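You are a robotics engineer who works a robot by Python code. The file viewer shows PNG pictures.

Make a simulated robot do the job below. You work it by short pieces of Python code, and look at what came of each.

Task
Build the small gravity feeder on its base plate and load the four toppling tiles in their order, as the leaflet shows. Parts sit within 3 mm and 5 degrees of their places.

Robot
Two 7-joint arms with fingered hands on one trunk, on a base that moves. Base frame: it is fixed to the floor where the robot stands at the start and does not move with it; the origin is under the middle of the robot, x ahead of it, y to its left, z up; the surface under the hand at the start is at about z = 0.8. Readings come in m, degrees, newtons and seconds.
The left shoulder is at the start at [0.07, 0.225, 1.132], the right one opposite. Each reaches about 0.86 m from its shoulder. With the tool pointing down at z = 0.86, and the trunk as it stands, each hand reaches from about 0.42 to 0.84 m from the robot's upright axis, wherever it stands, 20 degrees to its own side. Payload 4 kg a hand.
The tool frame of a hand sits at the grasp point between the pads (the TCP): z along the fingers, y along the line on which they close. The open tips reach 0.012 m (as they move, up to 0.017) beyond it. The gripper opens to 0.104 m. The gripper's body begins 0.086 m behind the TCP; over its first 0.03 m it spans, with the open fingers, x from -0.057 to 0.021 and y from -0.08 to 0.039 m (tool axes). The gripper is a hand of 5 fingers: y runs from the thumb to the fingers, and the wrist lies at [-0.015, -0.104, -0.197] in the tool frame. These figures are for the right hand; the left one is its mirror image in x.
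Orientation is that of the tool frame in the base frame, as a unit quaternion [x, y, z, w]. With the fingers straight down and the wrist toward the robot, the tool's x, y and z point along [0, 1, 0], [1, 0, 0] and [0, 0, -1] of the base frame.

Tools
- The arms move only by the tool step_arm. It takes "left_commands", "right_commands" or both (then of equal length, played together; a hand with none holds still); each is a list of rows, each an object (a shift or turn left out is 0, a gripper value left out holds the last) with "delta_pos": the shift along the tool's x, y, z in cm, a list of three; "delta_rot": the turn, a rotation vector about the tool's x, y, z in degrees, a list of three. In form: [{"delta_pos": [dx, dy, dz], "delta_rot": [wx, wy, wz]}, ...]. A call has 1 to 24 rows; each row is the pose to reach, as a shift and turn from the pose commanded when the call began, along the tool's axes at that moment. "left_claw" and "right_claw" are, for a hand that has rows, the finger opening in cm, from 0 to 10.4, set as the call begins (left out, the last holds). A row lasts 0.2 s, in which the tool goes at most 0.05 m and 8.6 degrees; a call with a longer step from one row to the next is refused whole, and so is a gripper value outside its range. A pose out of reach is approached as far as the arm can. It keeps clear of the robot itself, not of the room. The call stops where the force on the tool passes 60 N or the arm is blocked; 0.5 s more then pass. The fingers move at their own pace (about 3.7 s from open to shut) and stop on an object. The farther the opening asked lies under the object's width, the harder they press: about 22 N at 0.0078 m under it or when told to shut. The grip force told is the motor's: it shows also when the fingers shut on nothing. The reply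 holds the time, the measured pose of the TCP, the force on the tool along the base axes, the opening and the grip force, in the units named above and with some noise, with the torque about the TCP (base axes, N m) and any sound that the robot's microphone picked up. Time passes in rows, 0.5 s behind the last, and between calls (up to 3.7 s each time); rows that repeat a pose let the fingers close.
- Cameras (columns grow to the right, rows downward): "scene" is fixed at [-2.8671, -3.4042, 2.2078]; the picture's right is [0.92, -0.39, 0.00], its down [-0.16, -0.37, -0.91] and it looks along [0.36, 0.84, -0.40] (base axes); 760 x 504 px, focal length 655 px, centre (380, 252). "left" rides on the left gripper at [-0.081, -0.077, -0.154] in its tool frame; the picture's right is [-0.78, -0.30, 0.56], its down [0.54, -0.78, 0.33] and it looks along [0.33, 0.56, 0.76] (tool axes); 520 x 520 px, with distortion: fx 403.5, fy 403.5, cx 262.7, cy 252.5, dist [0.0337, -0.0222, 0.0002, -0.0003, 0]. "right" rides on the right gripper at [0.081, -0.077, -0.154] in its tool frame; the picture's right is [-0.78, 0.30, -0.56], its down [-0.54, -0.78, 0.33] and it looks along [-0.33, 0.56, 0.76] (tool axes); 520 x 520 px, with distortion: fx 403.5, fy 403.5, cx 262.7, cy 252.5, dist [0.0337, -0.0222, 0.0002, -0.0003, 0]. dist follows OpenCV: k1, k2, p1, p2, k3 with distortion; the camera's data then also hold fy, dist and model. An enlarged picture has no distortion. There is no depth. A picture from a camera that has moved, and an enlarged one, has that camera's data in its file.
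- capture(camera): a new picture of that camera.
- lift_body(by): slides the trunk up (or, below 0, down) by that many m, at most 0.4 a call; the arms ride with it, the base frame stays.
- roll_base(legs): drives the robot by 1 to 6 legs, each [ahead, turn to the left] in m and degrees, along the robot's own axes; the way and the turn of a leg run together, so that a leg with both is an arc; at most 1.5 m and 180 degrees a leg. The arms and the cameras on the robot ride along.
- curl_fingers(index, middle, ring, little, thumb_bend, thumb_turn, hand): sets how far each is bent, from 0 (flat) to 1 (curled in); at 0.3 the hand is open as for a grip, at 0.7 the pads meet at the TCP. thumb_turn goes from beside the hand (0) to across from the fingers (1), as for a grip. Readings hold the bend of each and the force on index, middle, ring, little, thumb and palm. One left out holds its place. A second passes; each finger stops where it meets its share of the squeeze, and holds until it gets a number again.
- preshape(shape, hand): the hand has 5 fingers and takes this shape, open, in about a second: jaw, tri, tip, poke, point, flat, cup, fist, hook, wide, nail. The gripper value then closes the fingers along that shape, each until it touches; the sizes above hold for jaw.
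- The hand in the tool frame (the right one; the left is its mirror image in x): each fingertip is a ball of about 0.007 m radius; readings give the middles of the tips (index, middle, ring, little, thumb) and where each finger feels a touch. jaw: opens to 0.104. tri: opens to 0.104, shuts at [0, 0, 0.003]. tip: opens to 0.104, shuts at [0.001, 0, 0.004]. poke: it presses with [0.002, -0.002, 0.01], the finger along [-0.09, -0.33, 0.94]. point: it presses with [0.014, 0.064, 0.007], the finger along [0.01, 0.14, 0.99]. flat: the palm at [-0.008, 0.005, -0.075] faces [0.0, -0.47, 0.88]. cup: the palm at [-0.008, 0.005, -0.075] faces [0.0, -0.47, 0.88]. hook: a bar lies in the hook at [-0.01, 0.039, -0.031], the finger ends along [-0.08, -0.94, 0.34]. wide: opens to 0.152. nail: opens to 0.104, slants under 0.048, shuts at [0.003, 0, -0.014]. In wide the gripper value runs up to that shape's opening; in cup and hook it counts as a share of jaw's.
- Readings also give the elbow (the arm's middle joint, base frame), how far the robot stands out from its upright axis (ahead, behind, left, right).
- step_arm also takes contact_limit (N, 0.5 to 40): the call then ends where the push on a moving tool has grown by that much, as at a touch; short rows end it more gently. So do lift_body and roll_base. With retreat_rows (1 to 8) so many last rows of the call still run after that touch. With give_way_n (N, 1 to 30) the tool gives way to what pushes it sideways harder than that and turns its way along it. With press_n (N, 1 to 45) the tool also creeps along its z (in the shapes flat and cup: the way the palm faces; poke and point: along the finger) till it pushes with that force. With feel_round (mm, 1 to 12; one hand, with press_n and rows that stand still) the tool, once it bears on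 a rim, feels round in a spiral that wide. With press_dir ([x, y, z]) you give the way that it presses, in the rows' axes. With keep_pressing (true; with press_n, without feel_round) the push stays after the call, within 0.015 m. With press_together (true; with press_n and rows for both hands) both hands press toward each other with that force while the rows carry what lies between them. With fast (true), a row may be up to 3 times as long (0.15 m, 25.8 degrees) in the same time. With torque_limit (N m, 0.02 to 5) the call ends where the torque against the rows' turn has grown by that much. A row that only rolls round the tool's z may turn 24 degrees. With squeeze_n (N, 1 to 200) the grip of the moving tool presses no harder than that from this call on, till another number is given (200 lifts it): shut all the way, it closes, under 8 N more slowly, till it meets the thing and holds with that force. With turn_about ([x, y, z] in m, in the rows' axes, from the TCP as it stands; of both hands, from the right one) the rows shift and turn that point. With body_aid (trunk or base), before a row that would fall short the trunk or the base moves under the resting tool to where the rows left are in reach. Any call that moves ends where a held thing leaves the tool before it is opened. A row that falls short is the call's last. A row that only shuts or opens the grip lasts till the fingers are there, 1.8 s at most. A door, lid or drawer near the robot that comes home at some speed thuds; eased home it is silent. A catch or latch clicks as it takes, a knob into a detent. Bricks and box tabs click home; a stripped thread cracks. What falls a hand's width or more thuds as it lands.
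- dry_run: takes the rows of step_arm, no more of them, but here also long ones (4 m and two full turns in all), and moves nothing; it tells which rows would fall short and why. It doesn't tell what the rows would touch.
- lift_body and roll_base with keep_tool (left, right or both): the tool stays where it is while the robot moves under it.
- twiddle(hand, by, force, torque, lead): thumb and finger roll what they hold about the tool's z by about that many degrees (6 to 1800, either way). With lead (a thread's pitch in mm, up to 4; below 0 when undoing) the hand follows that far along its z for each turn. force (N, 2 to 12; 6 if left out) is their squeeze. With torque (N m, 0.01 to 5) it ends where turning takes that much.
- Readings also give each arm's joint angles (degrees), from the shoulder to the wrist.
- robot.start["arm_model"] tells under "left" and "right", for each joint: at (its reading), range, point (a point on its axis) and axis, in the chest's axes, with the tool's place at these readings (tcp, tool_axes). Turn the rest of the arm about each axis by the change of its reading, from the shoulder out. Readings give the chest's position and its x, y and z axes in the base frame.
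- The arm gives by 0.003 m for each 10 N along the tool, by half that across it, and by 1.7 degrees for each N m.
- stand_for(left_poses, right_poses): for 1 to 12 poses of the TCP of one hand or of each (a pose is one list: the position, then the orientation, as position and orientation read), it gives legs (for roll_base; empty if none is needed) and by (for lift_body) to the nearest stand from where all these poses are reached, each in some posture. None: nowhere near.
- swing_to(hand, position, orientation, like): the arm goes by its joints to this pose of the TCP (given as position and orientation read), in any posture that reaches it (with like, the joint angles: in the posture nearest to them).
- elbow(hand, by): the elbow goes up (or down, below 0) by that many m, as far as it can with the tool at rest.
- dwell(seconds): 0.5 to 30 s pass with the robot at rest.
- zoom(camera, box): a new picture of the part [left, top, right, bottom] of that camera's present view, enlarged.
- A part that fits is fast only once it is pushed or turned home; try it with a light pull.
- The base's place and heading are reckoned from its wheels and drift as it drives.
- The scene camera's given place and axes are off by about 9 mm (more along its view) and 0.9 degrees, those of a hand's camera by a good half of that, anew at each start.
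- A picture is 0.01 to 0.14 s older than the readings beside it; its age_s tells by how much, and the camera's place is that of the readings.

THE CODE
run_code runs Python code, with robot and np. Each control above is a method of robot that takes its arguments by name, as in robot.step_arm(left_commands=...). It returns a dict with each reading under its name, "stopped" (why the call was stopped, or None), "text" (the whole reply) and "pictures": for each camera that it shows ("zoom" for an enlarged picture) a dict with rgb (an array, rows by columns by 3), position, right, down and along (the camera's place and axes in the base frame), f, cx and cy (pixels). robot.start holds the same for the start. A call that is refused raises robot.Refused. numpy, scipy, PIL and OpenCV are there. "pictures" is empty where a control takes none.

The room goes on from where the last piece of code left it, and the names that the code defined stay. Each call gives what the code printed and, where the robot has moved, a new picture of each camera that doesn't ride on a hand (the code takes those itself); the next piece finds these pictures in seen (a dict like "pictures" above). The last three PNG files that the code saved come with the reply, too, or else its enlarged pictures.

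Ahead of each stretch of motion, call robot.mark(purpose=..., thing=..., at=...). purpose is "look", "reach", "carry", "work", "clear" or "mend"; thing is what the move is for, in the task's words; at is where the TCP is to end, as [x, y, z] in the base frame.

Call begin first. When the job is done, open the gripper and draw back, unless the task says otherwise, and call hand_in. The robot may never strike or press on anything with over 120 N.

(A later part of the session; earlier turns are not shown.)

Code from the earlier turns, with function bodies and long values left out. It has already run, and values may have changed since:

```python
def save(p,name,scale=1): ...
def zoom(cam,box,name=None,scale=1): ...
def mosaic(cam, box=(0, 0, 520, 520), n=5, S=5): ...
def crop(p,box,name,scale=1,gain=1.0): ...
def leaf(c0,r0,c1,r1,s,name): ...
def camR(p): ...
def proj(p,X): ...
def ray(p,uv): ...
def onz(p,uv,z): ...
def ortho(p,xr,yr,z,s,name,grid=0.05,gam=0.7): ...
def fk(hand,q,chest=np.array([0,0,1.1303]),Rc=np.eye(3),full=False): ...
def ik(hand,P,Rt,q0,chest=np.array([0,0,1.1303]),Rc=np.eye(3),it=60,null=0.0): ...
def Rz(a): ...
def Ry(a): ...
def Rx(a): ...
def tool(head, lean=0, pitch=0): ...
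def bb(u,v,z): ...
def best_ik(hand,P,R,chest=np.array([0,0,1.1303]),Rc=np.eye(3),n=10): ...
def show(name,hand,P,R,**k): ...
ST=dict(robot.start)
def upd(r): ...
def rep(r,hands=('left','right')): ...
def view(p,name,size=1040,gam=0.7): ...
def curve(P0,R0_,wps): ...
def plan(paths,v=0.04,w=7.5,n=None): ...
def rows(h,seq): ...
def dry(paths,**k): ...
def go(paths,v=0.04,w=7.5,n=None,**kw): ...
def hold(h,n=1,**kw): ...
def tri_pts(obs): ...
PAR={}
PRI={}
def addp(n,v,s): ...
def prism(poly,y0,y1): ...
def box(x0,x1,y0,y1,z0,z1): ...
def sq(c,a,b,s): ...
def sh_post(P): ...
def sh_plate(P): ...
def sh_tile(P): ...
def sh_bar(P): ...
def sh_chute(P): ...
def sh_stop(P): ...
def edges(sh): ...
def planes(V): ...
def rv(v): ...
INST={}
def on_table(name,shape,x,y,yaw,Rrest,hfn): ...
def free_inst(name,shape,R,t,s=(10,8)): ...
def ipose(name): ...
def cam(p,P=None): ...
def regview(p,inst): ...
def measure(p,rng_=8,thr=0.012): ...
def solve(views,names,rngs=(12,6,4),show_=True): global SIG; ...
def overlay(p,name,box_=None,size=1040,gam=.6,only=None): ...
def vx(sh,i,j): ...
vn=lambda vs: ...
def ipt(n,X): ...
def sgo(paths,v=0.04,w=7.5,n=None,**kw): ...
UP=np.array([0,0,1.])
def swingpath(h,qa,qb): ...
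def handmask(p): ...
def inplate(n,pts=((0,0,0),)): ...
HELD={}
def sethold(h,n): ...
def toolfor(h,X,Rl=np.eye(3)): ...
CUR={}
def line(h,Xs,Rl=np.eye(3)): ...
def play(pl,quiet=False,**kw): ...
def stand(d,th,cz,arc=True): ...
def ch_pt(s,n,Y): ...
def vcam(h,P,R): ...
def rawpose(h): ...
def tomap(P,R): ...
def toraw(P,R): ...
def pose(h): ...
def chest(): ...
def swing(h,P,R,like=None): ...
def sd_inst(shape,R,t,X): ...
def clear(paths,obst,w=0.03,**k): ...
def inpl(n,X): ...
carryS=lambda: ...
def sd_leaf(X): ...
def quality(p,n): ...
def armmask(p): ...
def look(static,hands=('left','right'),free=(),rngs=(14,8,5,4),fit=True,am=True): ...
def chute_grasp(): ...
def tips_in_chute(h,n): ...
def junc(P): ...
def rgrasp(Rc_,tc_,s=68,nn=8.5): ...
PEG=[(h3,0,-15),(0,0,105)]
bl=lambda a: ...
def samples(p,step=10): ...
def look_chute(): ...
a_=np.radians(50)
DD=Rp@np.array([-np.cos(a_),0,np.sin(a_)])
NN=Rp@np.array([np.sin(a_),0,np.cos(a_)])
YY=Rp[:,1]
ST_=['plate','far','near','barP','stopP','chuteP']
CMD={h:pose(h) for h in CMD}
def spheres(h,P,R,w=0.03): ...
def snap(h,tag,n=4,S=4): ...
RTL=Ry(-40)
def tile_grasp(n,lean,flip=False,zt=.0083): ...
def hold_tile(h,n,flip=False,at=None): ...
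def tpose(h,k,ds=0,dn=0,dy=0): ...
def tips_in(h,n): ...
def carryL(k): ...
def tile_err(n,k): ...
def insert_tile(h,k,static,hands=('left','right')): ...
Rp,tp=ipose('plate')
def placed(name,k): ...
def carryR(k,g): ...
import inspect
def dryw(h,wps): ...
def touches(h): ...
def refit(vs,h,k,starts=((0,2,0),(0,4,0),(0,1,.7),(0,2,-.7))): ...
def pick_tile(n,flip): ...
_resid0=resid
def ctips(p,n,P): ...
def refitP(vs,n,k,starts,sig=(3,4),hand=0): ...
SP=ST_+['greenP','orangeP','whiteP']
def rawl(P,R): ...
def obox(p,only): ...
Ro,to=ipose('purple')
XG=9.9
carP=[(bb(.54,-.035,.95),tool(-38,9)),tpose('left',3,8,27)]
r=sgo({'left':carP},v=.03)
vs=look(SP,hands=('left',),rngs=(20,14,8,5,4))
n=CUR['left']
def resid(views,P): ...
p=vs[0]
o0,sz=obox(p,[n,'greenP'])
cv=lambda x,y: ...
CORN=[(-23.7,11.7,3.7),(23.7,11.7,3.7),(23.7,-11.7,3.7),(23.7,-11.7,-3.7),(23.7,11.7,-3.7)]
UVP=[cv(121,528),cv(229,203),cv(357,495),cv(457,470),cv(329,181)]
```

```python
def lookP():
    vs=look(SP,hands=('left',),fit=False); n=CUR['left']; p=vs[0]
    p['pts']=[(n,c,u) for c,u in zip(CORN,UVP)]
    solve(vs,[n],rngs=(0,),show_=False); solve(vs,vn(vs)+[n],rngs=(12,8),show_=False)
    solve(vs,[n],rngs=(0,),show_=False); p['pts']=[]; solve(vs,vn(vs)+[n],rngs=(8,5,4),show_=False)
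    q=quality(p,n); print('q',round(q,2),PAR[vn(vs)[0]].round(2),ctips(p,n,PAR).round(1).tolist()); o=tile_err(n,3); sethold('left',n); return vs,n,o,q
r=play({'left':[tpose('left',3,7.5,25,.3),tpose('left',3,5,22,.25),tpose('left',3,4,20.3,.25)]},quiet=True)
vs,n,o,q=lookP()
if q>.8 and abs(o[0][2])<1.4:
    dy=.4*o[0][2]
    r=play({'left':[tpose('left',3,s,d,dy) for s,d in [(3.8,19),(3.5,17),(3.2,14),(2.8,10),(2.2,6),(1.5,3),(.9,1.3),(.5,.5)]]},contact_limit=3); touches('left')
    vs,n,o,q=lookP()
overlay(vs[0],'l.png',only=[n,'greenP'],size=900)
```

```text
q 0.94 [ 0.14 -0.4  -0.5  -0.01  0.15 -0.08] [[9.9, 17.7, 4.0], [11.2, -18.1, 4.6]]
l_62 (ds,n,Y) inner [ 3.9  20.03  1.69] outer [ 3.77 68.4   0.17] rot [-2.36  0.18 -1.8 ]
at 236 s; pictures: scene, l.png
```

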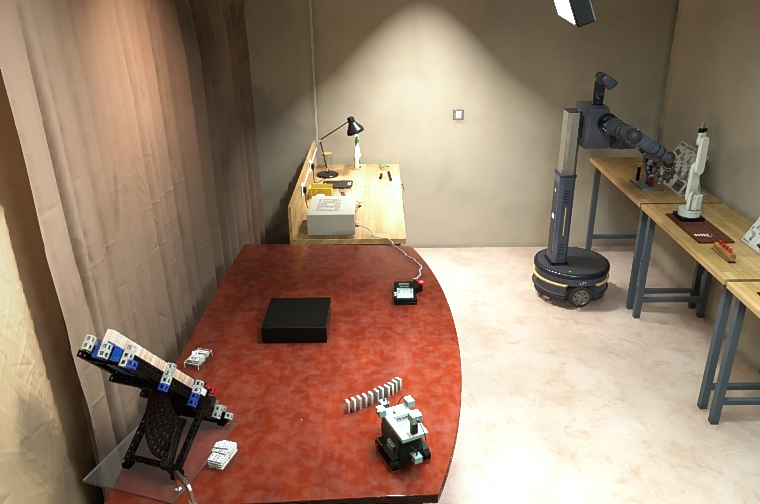

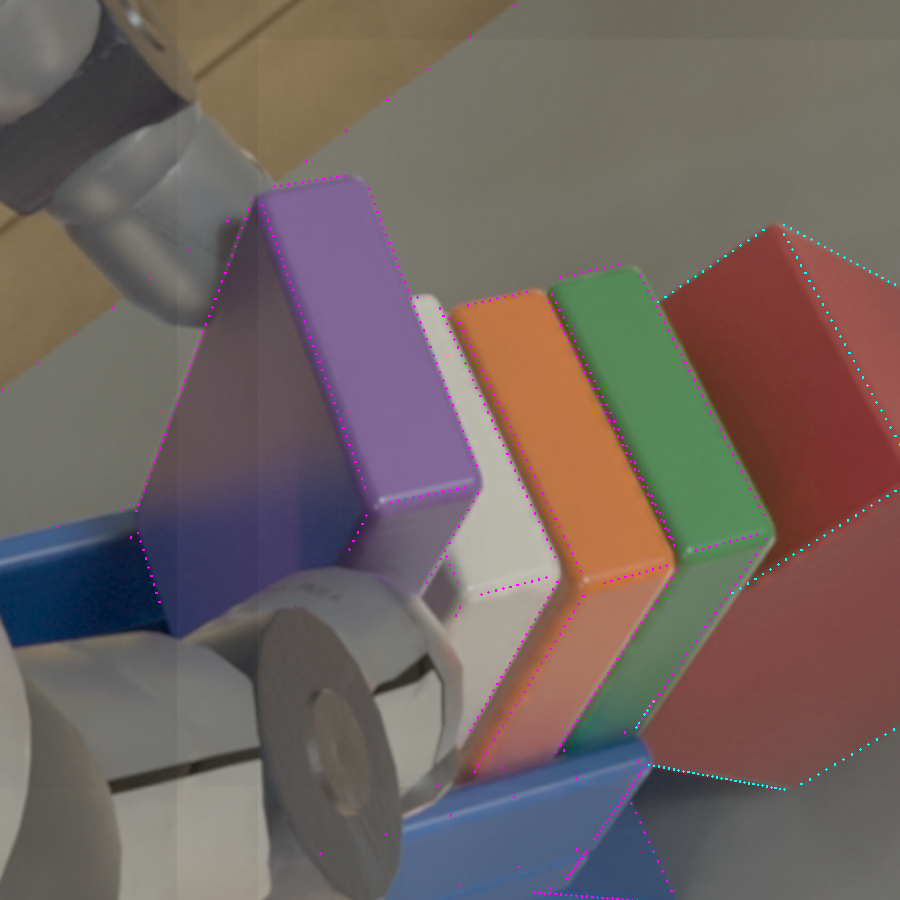

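```python
r=play({'left':[tpose('left',3,s,d,.4) for s,d in [(3.9,19.7),(3.8,18.6),(3.5,17),(3.2,14),(2.8,10),(2.2,6),(1.5,3),(.9,1.3),(.5,.5)]]},contact_limit=3); touches('left')
vs,n,o,q=lookP()
overlay(vs[0],'l.png',only=[n,'greenP'],size=900)
```

```text
left err mm [-2.3 -3.5  7.1] deg [-0.41  0.28  0.11] mean F None CMD RESET
t 238.5 stopped: stopped in row 8 (left hand): the force on the tool changed by as much as was asked; the commanded pose now lies on the row's line, as far along as the tool got
  left joints allow a turn about the tool's z of: [230.0, -40.0]
  robot x, y, heading: [0.0956, 0.0032, -19.9]
  chest position: [0.0944, 0.0007, 1.2861]
  stopped in row 8 (left hand): the force on the tool changed by as much as was asked; the commanded pose now lies on the row's line, as far along as the tool got
   left position [0.526, -0.1909, 0.9082];   left force [1.2, 0.2, 1.2];   left wrist_torque [0.02, 0.02, -0.06];   left width 0.0139;   left grip_force 5.6;   left finger forces [3.8, 0.0, 0.0, 0.0, 3.8, 0.1];   left joint angles [41.1, 11.8, -71.1, 104.3, 7.6, -94.0, 67.9];   left elbow [0.4604, 0.1618, 1.042];
 f0 rel [ 0.2 -3.7  0.7] wz 0.9031 ballz 0.9038 F 3.8
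 f4 rel [-2.4 -0.5  8.1] wz 0.8983 ballz 0.9065 F 3.8
q 0.29 [ 0.32  0.09  1.27  0.12 -0.04 -0.05] [[10.1, 13.0, 3.7], [10.5, -13.7, 8.4]]
l_63 (ds,n,Y) inner [ 3.29  9.11 -0.13] outer [ 4.   57.51 -0.17] rot [ 3.33 -0.84 -0.03]
at 238 s; pictures: scene, l.png
```

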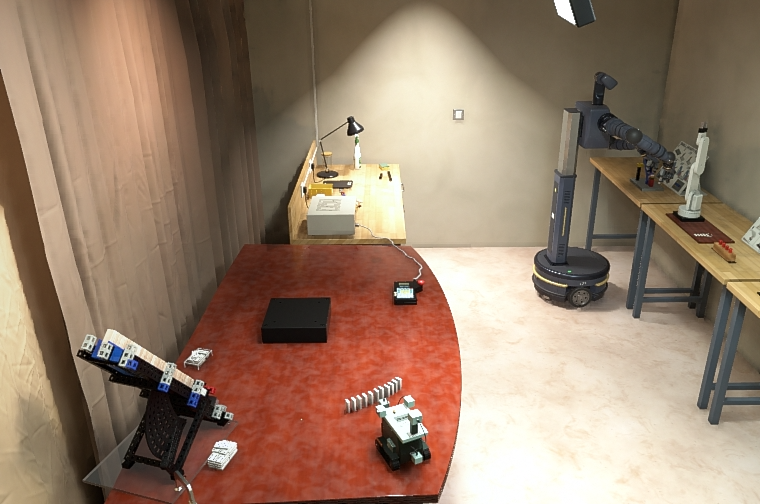

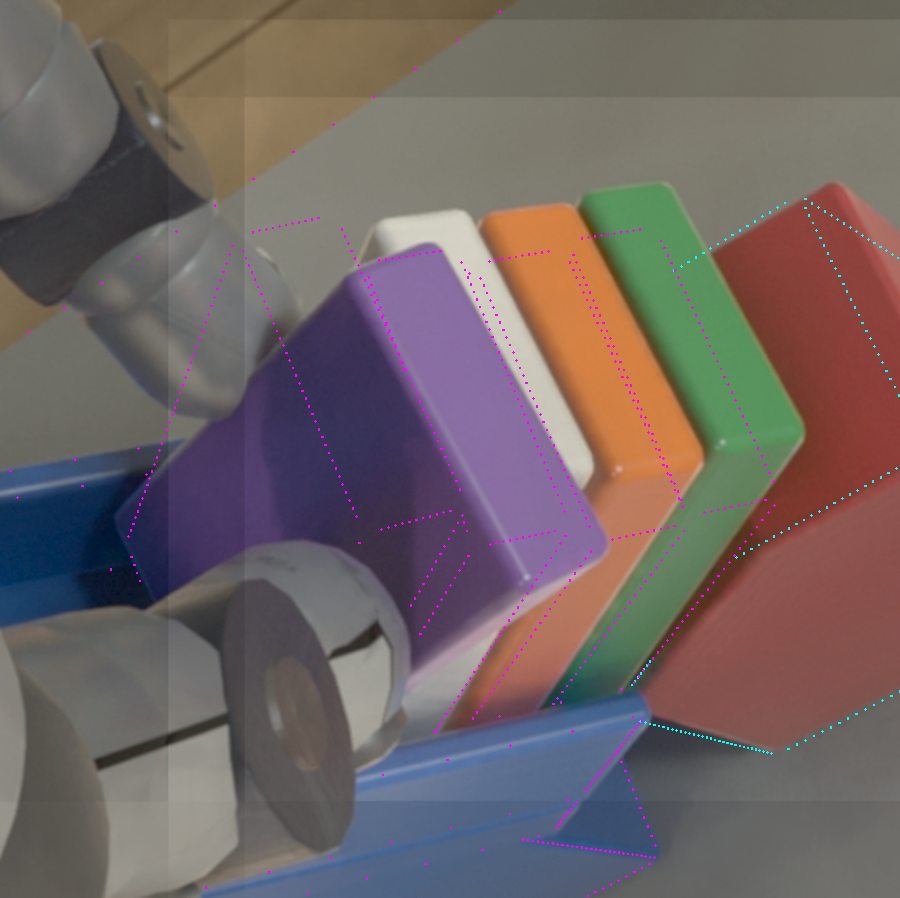

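```python
resid=_resid0
p=vs[0]; o0,sz=obox(p,[n,'greenP']); cv=lambda x,y:o0+np.array([x,y])*sz/900
UV2=[cv(114,520),cv(347,272),cv(522,590),cv(610,548),cv(438,242)]
view(zoom('left',[215,255,345,385]),'z.png',1040,.75)
# view pose from the fixed parts only
PAR[vn(vs)[0]]=np.zeros(6); PRI[vn(vs)[0]]=(np.zeros(6),np.array([2]*3+[.4]*3))
p['pts']=[(n,c,u) for c,u in zip(CORN,UV2)]; PRI[n]=(np.zeros(6),np.array([6]*3+[30]*3))
solve(vs,[n],rngs=(0,))
p['inst']=ST_+[n]
solve(vs,vn(vs),rngs=(40,30,20,12,8,5,4)); solve(vs,[n],rngs=(0,6,4))
print({m:round(quality(p,m),2) for m in ST_+[n]}); tile_err(n,3); print(ctips(p,n,PAR).round(1))
p['inst']=SP+[n]
overlay(p,'l.png'); overlay(p,'l2.png',only=[n,'greenP'],size=900)
```

```text
l_63 [ -6.06  -4.41   1.3   -0.   -17.87   1.66] +- [1.68 0.78 2.52 1.42 1.43 0.87]
v113 [-1.58 -1.38 -0.21  0.53 -0.46 -0.15] +- [0.16 0.15 0.11 0.04 0.04 0.02]
l_63 [ -6.03  -4.46   2.03   0.37 -18.92   1.46] +- [0.36 0.2  0.56 0.4  0.41 0.31]
{'plate': 0.88, 'far': 0, 'near': 0.86, 'barP': 0.94, 'stopP': 0.31, 'chuteP': 0.58, 'l_63': 0.9}
l_63 (ds,n,Y) inner [ 4.1  15.08 -0.39] outer [-3.02 62.38 -7.81] rot [14.09  7.36 -9.86]
[[ 1.4 18.1  3. ]
 [ 5.4 -6.8 12.9]]
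at 238 s; pictures: z.png, l.png, l2.png
```

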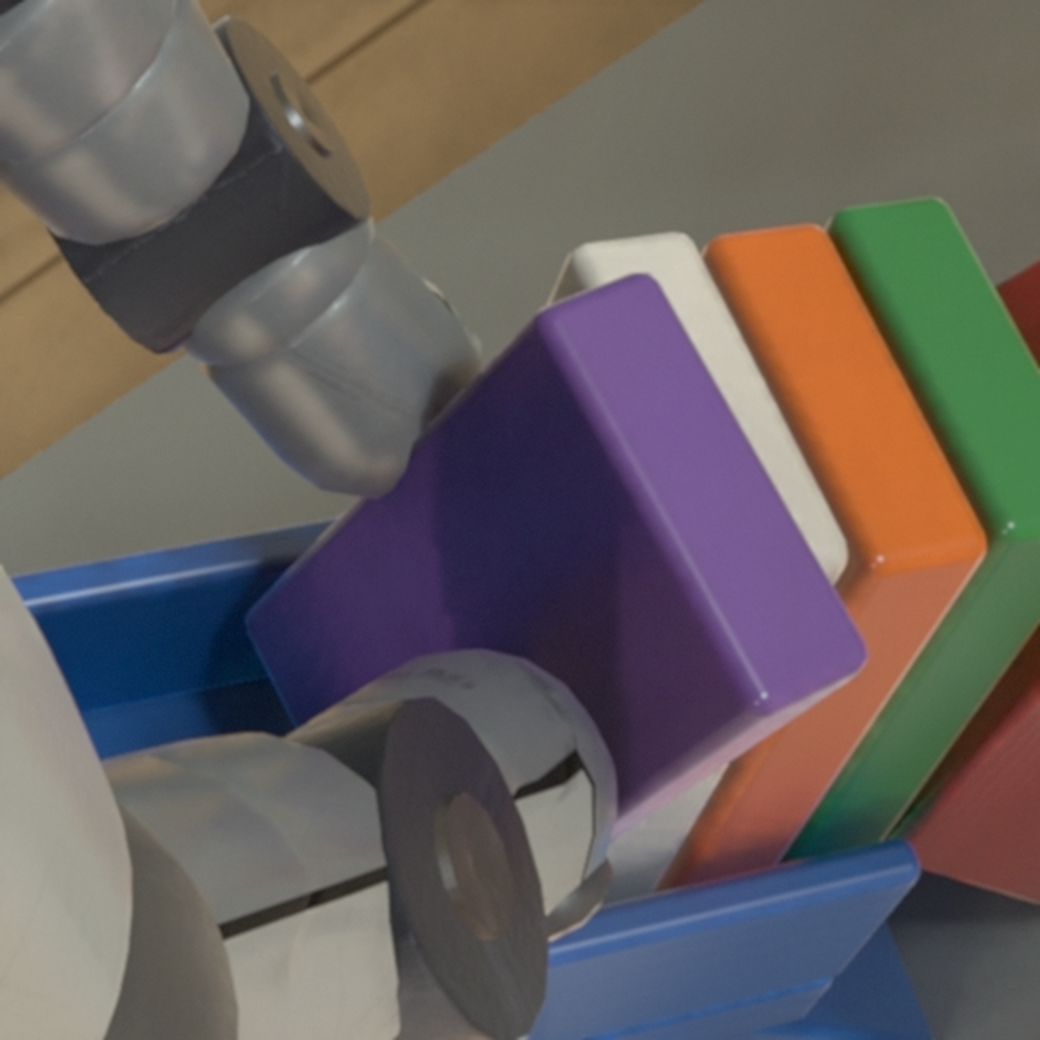

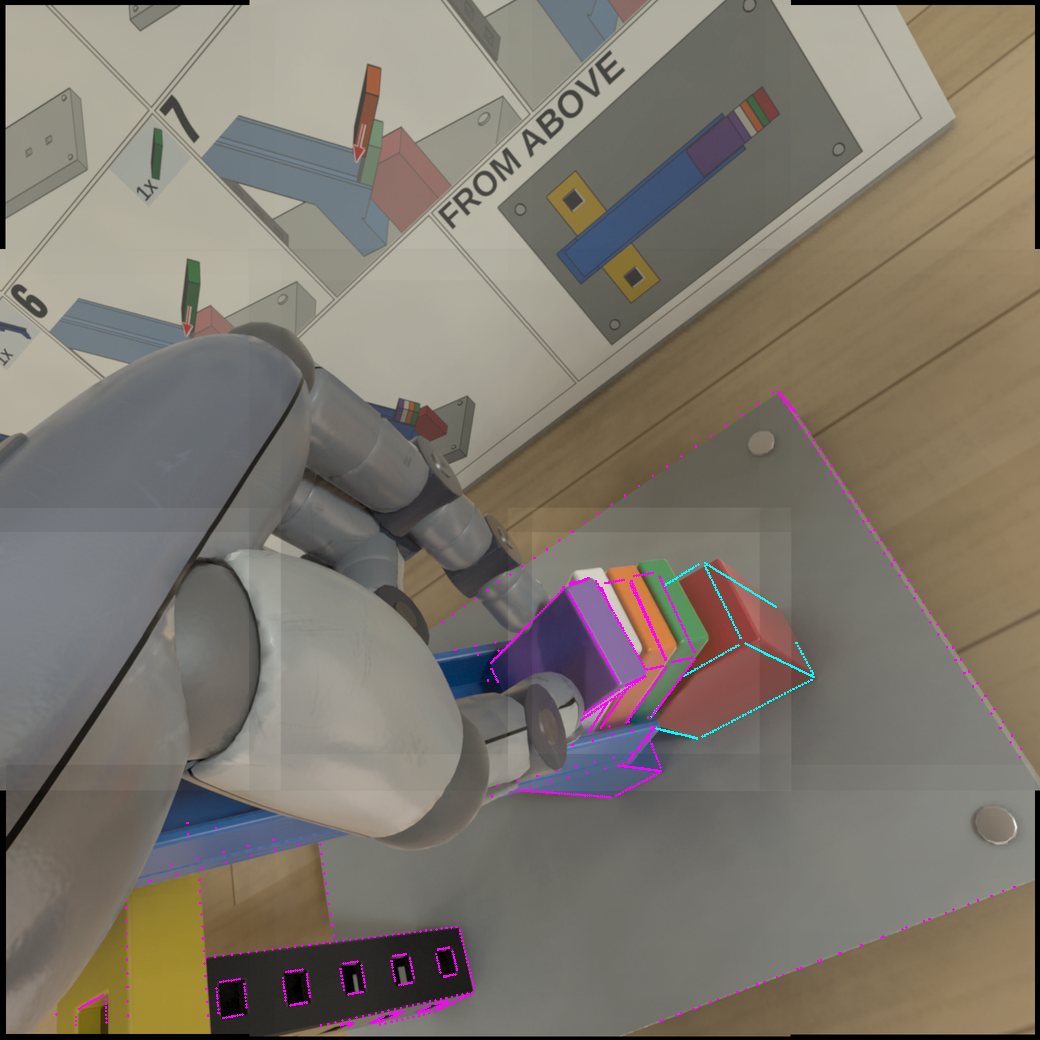

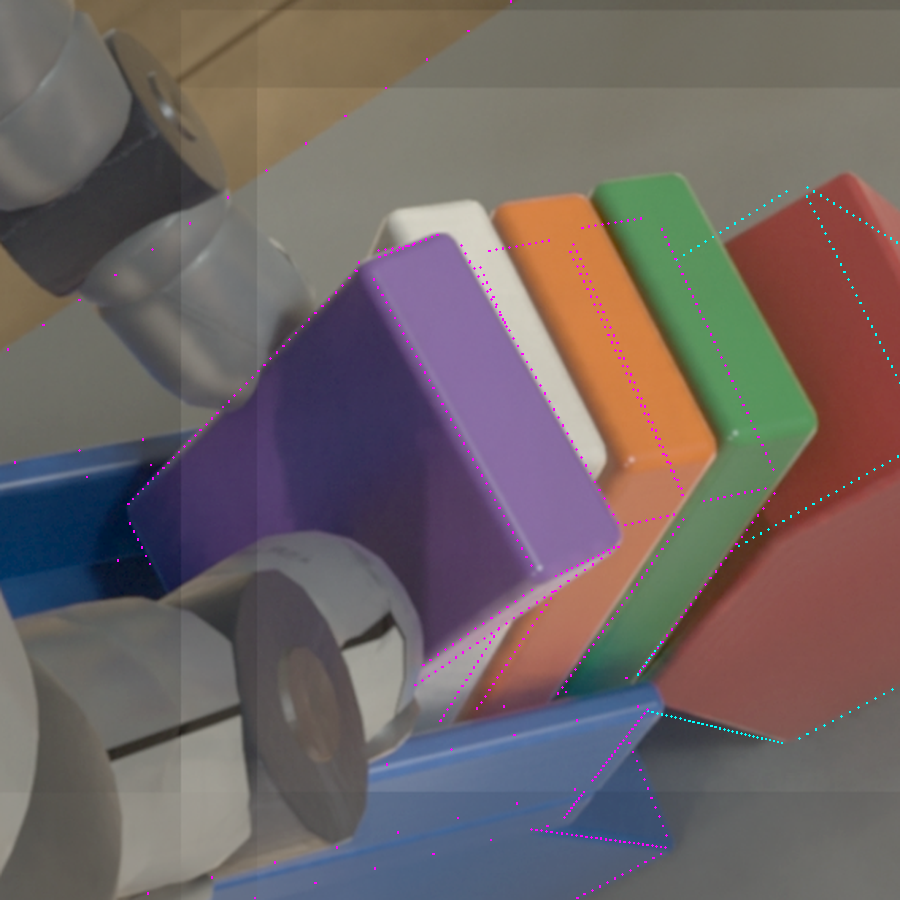

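```python
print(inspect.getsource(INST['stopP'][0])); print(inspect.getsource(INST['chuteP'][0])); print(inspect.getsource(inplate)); print(PEG)
print({k:v.round(2) for k,v in PAR.items() if k.startswith('s_') or k in ST_})
pR=snap('right','m1'); regview(pR,['plate','stopP','chuteP']); pR['masks']=armmask(pR)
solve([pR],vn([pR]),rngs=(8,5,4))
overlay(pR,'r.png',box_=(150,0,500,260),size=1040)
for m in ST_[1:]: inplate(m)
```

```text
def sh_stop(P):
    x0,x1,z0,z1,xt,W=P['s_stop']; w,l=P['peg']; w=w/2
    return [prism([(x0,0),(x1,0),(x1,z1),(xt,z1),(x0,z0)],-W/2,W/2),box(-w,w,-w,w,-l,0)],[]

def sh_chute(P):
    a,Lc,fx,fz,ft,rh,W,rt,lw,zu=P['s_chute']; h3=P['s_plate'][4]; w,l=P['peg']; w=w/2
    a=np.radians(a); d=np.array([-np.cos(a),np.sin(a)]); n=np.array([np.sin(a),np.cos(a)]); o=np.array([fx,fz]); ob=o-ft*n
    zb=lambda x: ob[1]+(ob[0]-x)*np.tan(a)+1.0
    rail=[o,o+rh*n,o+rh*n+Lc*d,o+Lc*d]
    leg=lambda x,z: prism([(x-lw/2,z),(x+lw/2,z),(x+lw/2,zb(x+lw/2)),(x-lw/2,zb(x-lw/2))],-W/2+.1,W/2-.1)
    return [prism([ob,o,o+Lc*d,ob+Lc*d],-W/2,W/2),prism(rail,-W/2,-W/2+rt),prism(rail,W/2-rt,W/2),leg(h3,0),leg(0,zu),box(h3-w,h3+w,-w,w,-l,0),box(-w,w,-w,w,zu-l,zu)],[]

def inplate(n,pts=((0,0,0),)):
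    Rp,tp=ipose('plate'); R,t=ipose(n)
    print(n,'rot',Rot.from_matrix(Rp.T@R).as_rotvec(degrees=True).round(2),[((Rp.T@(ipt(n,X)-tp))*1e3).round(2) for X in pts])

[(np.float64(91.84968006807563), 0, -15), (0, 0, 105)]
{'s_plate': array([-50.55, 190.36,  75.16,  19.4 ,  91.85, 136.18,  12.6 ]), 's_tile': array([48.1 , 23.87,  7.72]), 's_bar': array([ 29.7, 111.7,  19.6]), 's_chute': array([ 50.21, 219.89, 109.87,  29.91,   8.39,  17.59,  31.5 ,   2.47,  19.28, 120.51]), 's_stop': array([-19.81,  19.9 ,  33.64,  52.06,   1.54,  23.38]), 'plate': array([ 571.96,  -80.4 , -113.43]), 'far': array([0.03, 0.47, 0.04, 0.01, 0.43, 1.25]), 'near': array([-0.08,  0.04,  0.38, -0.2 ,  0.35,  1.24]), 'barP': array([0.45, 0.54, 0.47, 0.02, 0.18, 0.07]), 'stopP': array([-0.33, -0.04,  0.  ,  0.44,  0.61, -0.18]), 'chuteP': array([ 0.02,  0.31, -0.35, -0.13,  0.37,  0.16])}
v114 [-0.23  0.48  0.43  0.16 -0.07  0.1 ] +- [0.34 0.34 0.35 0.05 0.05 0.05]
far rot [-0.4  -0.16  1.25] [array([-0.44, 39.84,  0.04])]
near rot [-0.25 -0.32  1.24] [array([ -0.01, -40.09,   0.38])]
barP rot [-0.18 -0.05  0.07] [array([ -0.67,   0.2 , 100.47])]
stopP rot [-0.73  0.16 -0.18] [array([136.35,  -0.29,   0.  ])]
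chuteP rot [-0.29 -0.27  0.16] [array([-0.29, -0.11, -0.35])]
at 238 s; pictures: r.png
```

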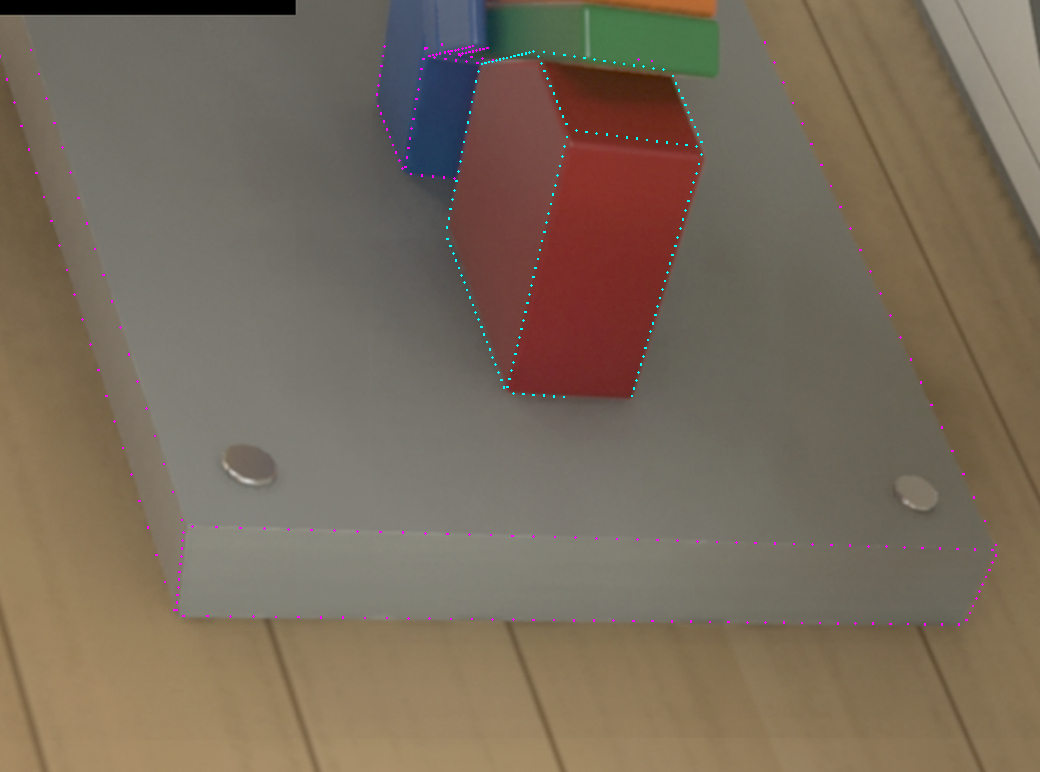

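```python
SAVE0={k:PAR[k].copy() for k in SP}
for nm,src in (('stopM','stopP'),('chuteM','chuteP')): free_inst(nm,INST[src][0],*ipose(src),(1,3))
for nm,src in (('greenM','greenP'),('orangeM','orangeP'),('whiteM','whiteP')): free_inst(nm,sh_tile,*ipose(src),(1.5,4))
o0,sz=obox(p,[n,'greenP']); cv=lambda x,y:o0+np.array([x,y])*sz/900
M=['stopM','chuteM','greenM','orangeM','whiteM']
p['inst']=['plate','far','near','barP']+M+[n]; pR['inst']=['plate']+M[:4]
p['pts']=[(n,c,u) for c,u in zip(CORN,UV2)]+[('stopM',(19.7,11.5,51.9),cv(848,173)),('stopM',(1.5,-11.5,51.9),cv(775,541)),
 ('greenM',CORN[1],cv(595,186)),('greenM',CORN[2],cv(732,443)),('greenM',CORN[3],cv(817,424)),('greenM',CORN[4],cv(680,173)),
 ('orangeM',CORN[1],cv(497,206)),('orangeM',CORN[2],cv(628,470)),('orangeM',CORN[3],cv(716,450)),('orangeM',CORN[4],cv(583,194)),
 ('whiteM',CORN[1],cv(388,212)),('whiteM',CORN[3],cv(606,462)),('whiteM',CORN[4],cv(477,200))]
pR['pts']=[('stopM',(19.7,-11.5,51.9),np.array([150,0])+np.array([568,143])*350/1040),('greenM',(23.7,11.7,-3.7),np.array([150,0])+np.array([719,77])*350/1040)]
VS=[p,pR]
solve(VS,M+[n],rngs=(0,),show_=False); solve(VS,vn(VS)+M+[n],rngs=(14,8,5,4))
print({m:[round(quality(q,m),2) for q in VS] for m in p['inst']})
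inplate('stopM',[(0,0,0),(-20,0,0),(20,0,0)]); inplate('chuteM',[(92,0,0),(0,0,120)])
for k,m in enumerate(M[2:]+[n]): tile_err(m,k)
print(ctips(p,n,PAR).round(1))
overlay(p,'l2.png',only=[n,'greenM','stopM'],size=1000); overlay(pR,'r.png',box_=(250,0,420,140),size=800)
```

```text
v113 [ 0.33  0.53  1.45  0.04 -0.02 -0.09] +- [0.28 0.34 0.21 0.07 0.06 0.04]
v114 [-0.2   0.28  0.55  0.16 -0.07  0.1 ] +- [0.34 0.34 0.35 0.05 0.05 0.05]
stopM [-0.37 -0.32  1.66  2.81 -2.03  0.58] +- [0.14 0.1  0.28 0.14 0.16 0.17]
chuteM [-0.09 -0.38  0.52 -0.05 -0.39 -0.17] +- [0.36 0.27 0.65 0.24 0.19 0.18]
greenM [ 0.55 -2.52  0.51  3.62  1.14  2.82] +- [0.21 0.23 0.33 0.46 0.44 0.45]
orangeM [ 1.11 -3.26  0.34  0.29  0.15  2.07] +- [0.63 0.36 1.14 1.28 0.79 0.52]
whiteM [ 0.42 -2.41  0.13  2.39  0.06  4.07] +- [0.72 0.46 1.18 1.79 1.02 0.78]
l_63 [ -5.37  -3.79   2.5   -0.19 -18.58   1.66] +- [0.38 0.23 0.58 0.41 0.43 0.32]
{'plate': [0.98, 0.83], 'far': [0, 0], 'near': [0.89, 0], 'barP': [1.0, 0], 'stopM': [1.0, 1.0], 'chuteM': [0.93, 1.0], 'greenM': [0.86, 0.81], 'orangeM': [0.86, 0], 'whiteM': [0.96, 0], 'l_63': [0.91, 0]}
stopM rot [0.01 3.54 0.43] [array([136.78,  -0.5 ,   1.66]), array([116.82,  -0.65,   2.9 ]), array([156.75,  -0.35,   0.42])]
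chuteM rot [ 0.09 -0.16 -0.01] [array([92.1 , -0.06,  0.42]), array([ -0.24,  -0.23, 120.17])]
greenM (ds,n,Y) inner [ 0.26  2.02 -0.08] outer [-2.17 50.25  3.09] rot [-0.09  2.87  3.76]
orangeM (ds,n,Y) inner [-1.06  1.92  0.87] outer [-1.88 50.29  2.6 ] rot [2.09 1.   2.02]
whiteM (ds,n,Y) inner [-0.02  1.71  0.64] outer [-1.8  49.98  3.85] rot [1.85 2.17 3.77]
l_63 (ds,n,Y) inner [ 4.74 14.67 -0.1 ] outer [-1.82 62.06 -7.42] rot [14.14  6.7  -9.65]
[[ 1.4 18.1  3. ]
 [ 5.4 -6.8 12.9]]
at 238 s; pictures: l2.png, r.png
```

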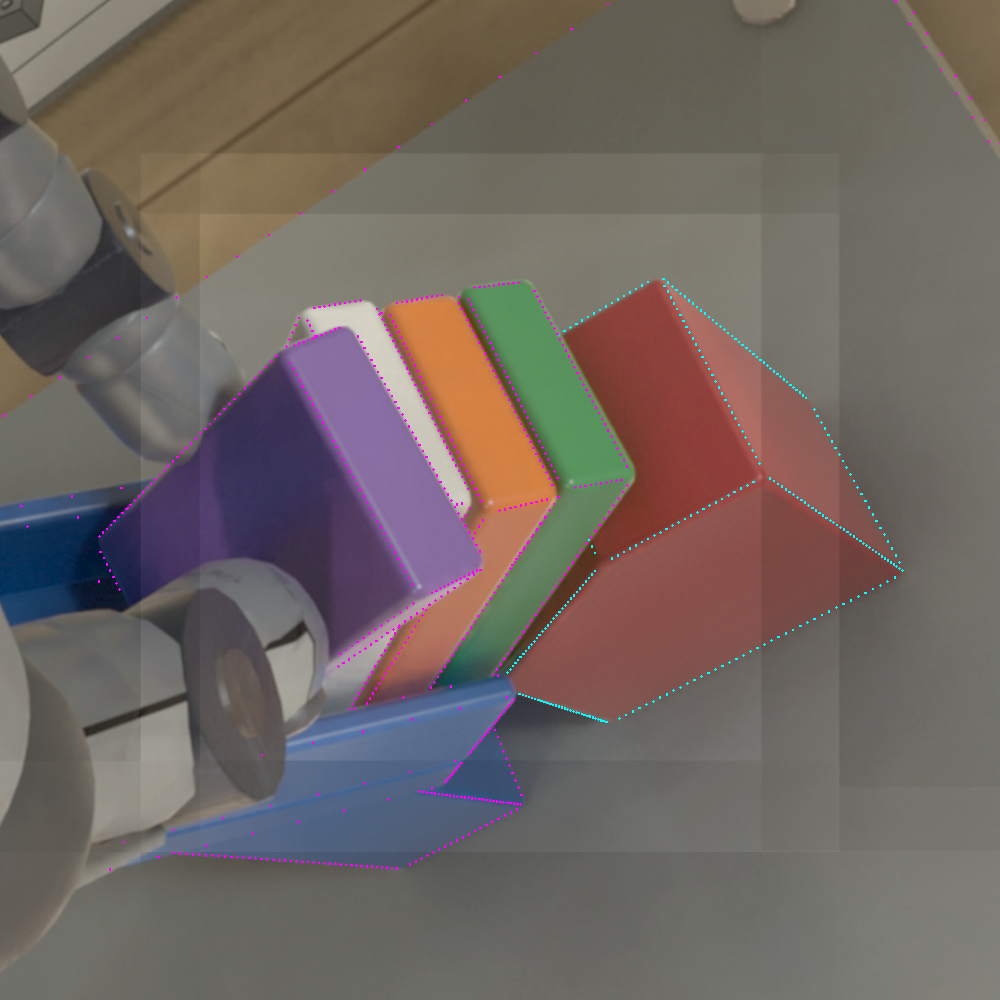

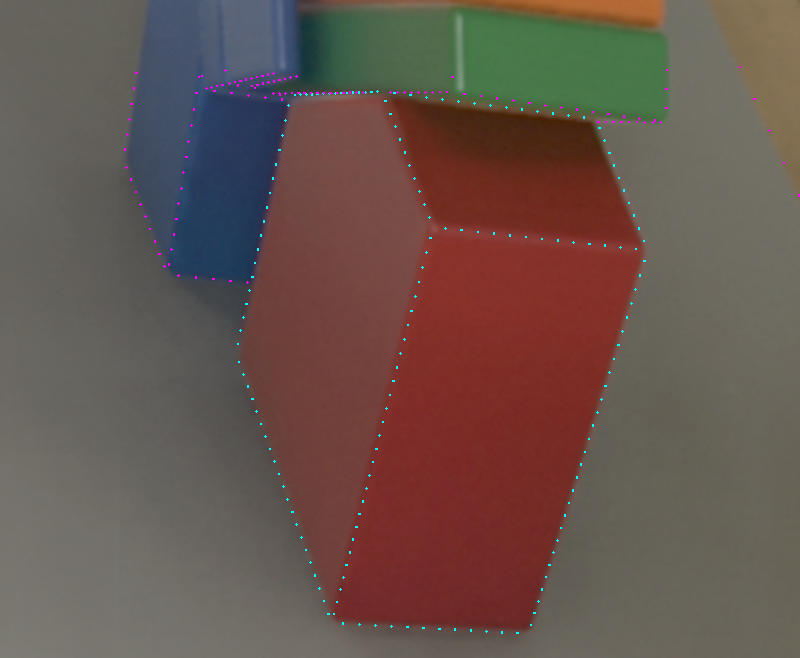

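```python
def chc(X):
    Rp_,tp_=ipose('plate'); T=(Rp_.T@(X-tp_))*1e3-[110,0,30]
    return np.array([-T[0]*np.cos(a_)+T[2]*np.sin(a_),T[0]*np.sin(a_)+T[2]*np.cos(a_),T[1]])
import itertools
for m in (n,'whiteM'):
    print(m)
    for c in itertools.product((-24,24),(-12,12),(-4,4)): print('  ',c,chc(ipt(m,c)).round(1))
t=ctips(p,n,PAR)
for i in range(2): print('tip',chc(ipt(n,t[i])).round(1))
Pp,Rr=pose('left'); print('TCP',chc(Pp).round(1))
for i in (0,4): print('touch',chc(Pp+Rr@np.array(ST['left_touch'][i])).round(1))
print('nail idx',chc(ipt(n,t[0])+Rr@np.array([-2.5,1.7,8.7])*1e-3).round(1),'nail th',chc(ipt(n,t[1])+Rr@np.array([-3.3,-3.7,9.3])*1e-3).round(1),chc(ipt(n,t[1])+Rr@np.array([6,-3,9.3])*1e-3).round(1))
F=np.array(ST['left_force']); print('F s,n,Y',F@DD,F@NN,F@YY)
```

```text
l_63
   (-24, -12, -4) [ 26.3  12.3 -10.6]
   (-24, -12, 4) [ 34.   13.1 -12.6]
   (-24, 12, -4) [31.9 16.6 12.3]
   (-24, 12, 4) [39.6 17.4 10.3]
   (24, -12, -4) [ 19.8  59.3 -17.9]
   (24, -12, 4) [ 27.5  60.1 -19.9]
   (24, 12, -4) [25.4 63.6  5.1]
   (24, 12, 4) [33.1 64.4  3.1]
whiteM
   (-24, -12, -4) [ 15.5   2.5 -11.2]
   (-24, -12, 4) [ 23.5   2.9 -11.4]
   (-24, 12, -4) [16.3  1.  12.7]
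   (-24, 12, 4) [24.3  1.3 12.5]
   (24, -12, -4) [13.8 50.4 -8. ]
   (24, -12, 4) [21.7 50.7 -8.3]
   (24, 12, -4) [14.6 48.8 15.9]
   (24, 12, 4) [22.5 49.2 15.7]
tip [36.6 43.3 12.6]
tip [ 39.8  43.6 -14.3]
TCP [38.9 45.   1.1]
touch [34.7 42.2  8.6]
touch [ 30.6  39.5 -15. ]
nail idx [28.5 39.3 14.3] nail th [ 30.7  39.8 -18. ] [ 36.9  32.9 -17.3]
F s,n,Y 1.3438852149774858 0.265288559248834 1.021564735734645
at 238 s; pictures: none, as the robot has not moved
```

```python
P,R=CMD['left']; sethold('left',n)
tg=P+DD*.003+YY*.004
robot.mark(purpose='mend',thing='purple tile',at=tg.tolist())
r=play({'left':[(P+DD*a+YY*b,R) for a,b in ((.0012,0),(.0025,.001),(.003,.0027),(.003,.004))]}); touches('left')
def lookM(extra=(),rngs=(20,14,8,5,4)):
    for m in M: free_inst(m,INST[m][0],*ipose(m),(1.5,4) if 'stop' not in m and 'chute' not in m else (1,3))
    vs=look(['plate','far','near','barP'],free=M+list(extra),fit=False)
    PRI[vn(vs)[0]]=(np.zeros(6),np.array([1]*3+[.2]*3))
    held=[CUR['left']] if 'left' in HELD else []
    solve(vs,vn(vs)+M+list(extra)+held,rngs=rngs,show_=False)
    report(vs,held+list(extra)); return vs
def report(vs,last):
    print({m:[round(quality(q,m),2) for q in vs] for m in vs[0]['inst']})
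    inplate('stopM',[(0,0,0)]); inplate('chuteM',[(92,0,0),(0,0,120)])
    for k,m in enumerate(M[2:]+last): tile_err(m,k)
vs=lookM(); n=CUR['left']; print(ctips(vs[0],n,PAR).round(1))
overlay(vs[0],'l2.png',only=[n,'greenM','stopM'],size=1000); overlay(vs[1],'r.png',box_=(250,0,420,140),size=800)
```

```text
left err mm [-1.1  1.1  0.4] deg [-0.06  0.1  -0.06] mean F None 
t 239.6 stopped: None
  left joints allow a turn about the tool's z of: [230.0, -40.0]
  robot x, y, heading: [0.0956, 0.0033, -19.9]
  chest position: [0.0943, 0.0006, 1.2861]
   left position [0.5293, -0.1896, 0.9109];   left force [0.0, 2.2, 0.9];   left wrist_torque [0.03, 0.06, 0.0];   left width 0.0129;   left grip_force 3.4;   left finger forces [0.4, 0.0, 0.1, 0.0, 1.4, 0.0];   left joint angles [41.5, 12.0, -70.6, 104.2, 8.1, -93.9, 67.4];   left elbow [0.4616, 0.1618, 1.0461];
 f0 rel [-0.9 -5.6  2. ] wz 0.9059 ballz 0.9080 F 0.4
 f4 rel [-4.1 -2.7  9.5] wz 0.8997 ballz 0.9094 F 1.4
{'plate': [0.98, 0.84], 'far': [0, 0], 'near': [0.93, 0], 'barP': [1.0, 0], 'stopM': [1.0, 1.0], 'chuteM': [0.94, 1.0], 'greenM': [0.7, 0.95], 'orangeM': [0.74, 0], 'whiteM': [0.75, 0], 'l_64': [0.94, 0]}
stopM rot [-0.72  3.55  0.31] [array([136.86,  -0.53,   2.03])]
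chuteM rot [-0.32 -0.16  0.38] [array([92.24, -0.34,  0.84]), array([ -0.08,  -0.29, 120.59])]
greenM (ds,n,Y) inner [ 0.05  1.53 -0.1 ] outer [-2.6  49.67  4.16] rot [1.76 3.23 5.  ]
orangeM (ds,n,Y) inner [-5.17  2.67 -2.31] outer [-1.28 50.91 -1.44] rot [ 2.41 -4.59  1.13]
whiteM (ds,n,Y) inner [0.81 1.5  0.05] outer [-2.18 49.65  4.01] rot [-3.07  3.42  4.79]
l_64 (ds,n,Y) inner [ 8.36 15.22 -0.42] outer [-1.86 62.13 -6.52] rot [22.47 10.63 -9.61]
[[ 2.8 15.7  2.4]
 [ 4.7 -1.8 12.1]]
at 240 s; pictures: scene, l2.png, r.png
```

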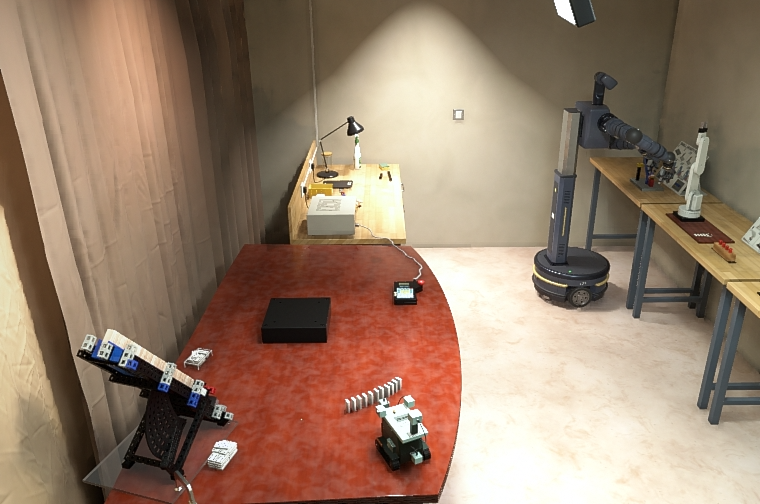

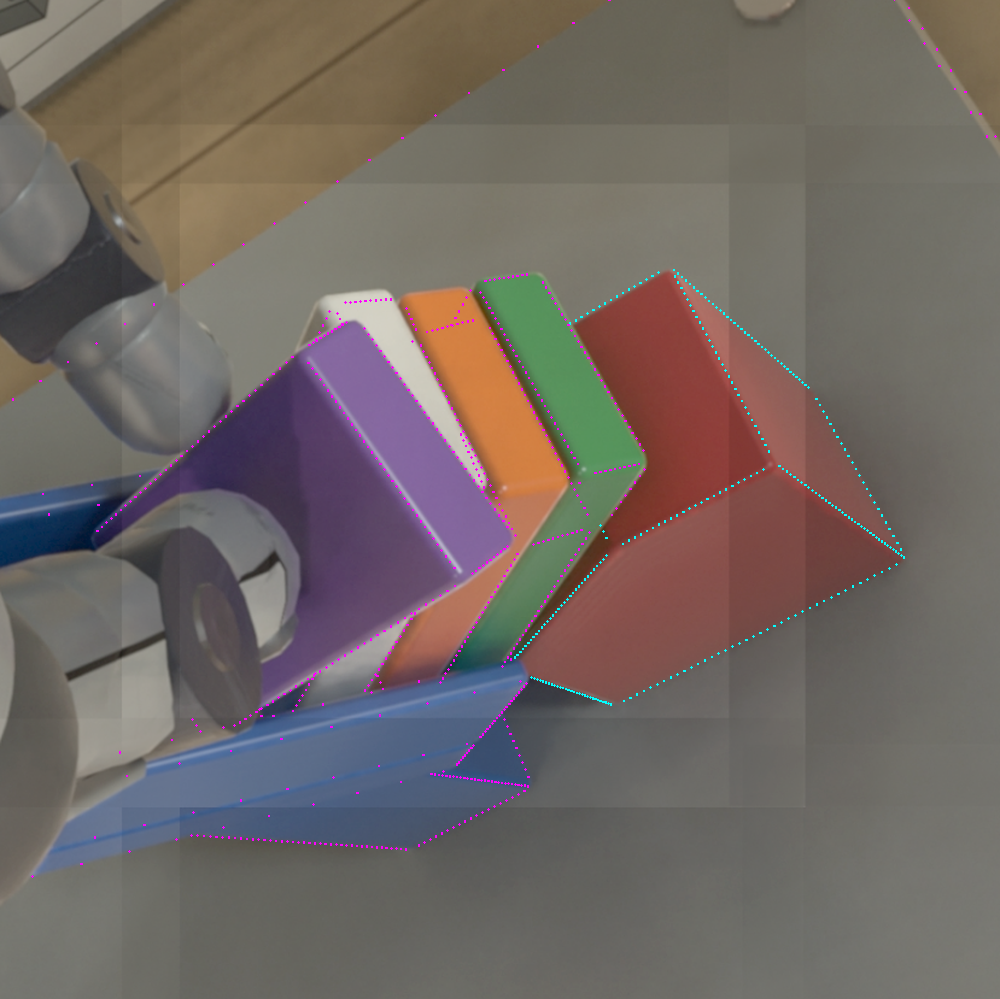

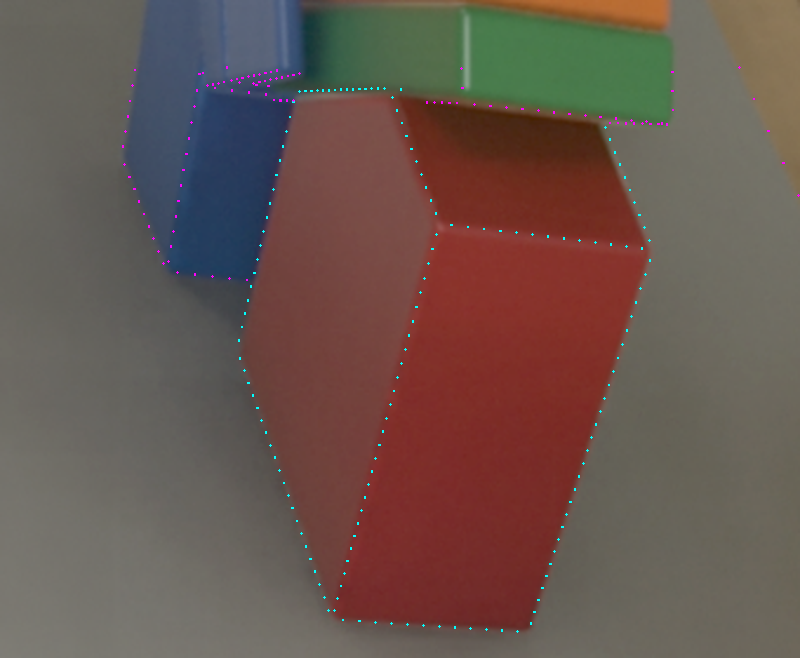

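```python
P,R=CMD['left']; Rq,tq=ipose(n)
r=play({'left':[(P+DD*a-YY*b,R) for a,b in ((.001,0),(.0025,.001),(.004,.003),(.005,.005),(.005,.006))]},left_claw=4.2); touches('left')
HELD.clear()
free_inst('purpleM',sh_tile,Rp@RTL@Rz(-8),ipt('plate',ch_pt(28,36,-3)),(6,10))
free_inst('orangeM',sh_tile,ipose('greenM')[0],ipt('greenM',(0,0,8)))
vs=lookM(['purpleM'])
overlay(vs[0],'l2.png',only=['purpleM','greenM','stopM'],size=1000); overlay(vs[1],'r.png',box_=(250,0,420,140),size=800)
view(zoom('left',[225,255,365,395]),'z.png',1040,.75)
```

```text
left err mm [ 0.2 -0.5 -0.2] deg [-0.1  -0.06 -0.  ] mean F None 
t 241.8 stopped: None
  left joints allow a turn about the tool's z of: [230.0, -30.0]
  robot x, y, heading: [0.0956, 0.0033, -19.9]
  chest position: [0.0944, 0.0004, 1.2861]
   left position [0.5264, -0.1859, 0.9141];   left force [-0.1, -0.5, 0.0];   left wrist_torque [-0.01, 0.01, 0.0];   left width 0.0417;   left grip_force 0.0;   left finger forces [0.0, 0.0, 0.0, 0.0, 0.1, 0.1];   left joint angles [41.1, 12.5, -70.6, 105.7, 7.9, -94.8, 67.6];   left elbow [0.4607, 0.1634, 1.0414];
 f0 free ballz 0.9103
 f4 free ballz 0.9111
{'plate': [1.0, 0.82], 'far': [0, 0], 'near': [0.87, 0], 'barP': [1.0, 0], 'stopM': [1.0, 0.99], 'chuteM': [0.93, 1.0], 'greenM': [0.8, 0.95], 'orangeM': [0.9, 0], 'whiteM': [0.88, 0], 'purpleM': [0.82, 0]}
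stopM rot [-0.51  3.49  0.23] [array([136.93,  -0.49,   2.16])]
chuteM rot [-0.18  0.    0.39] [array([92.29, -0.32,  0.95]), array([  0.29,  -0.56, 120.95])]
greenM (ds,n,Y) inner [-0.26  1.05  0.69] outer [-2.3  49.28  4.19] rot [-0.01  2.41  4.15]
orangeM (ds,n,Y) inner [-0.93  2.04  0.78] outer [-1.33 50.38  3.11] rot [0.   0.47 2.76]
whiteM (ds,n,Y) inner [ 1.07  2.02 -0.72] outer [-1.91 49.95  5.25] rot [-0.65  3.51  7.12]
purpleM (ds,n,Y) inner [ 4.24 17.48  1.13] outer [-0.73 64.72 -8.16] rot [ 21.16   3.8  -12.05]
at 242 s; pictures: scene, l2.png, r.png, z.png
```

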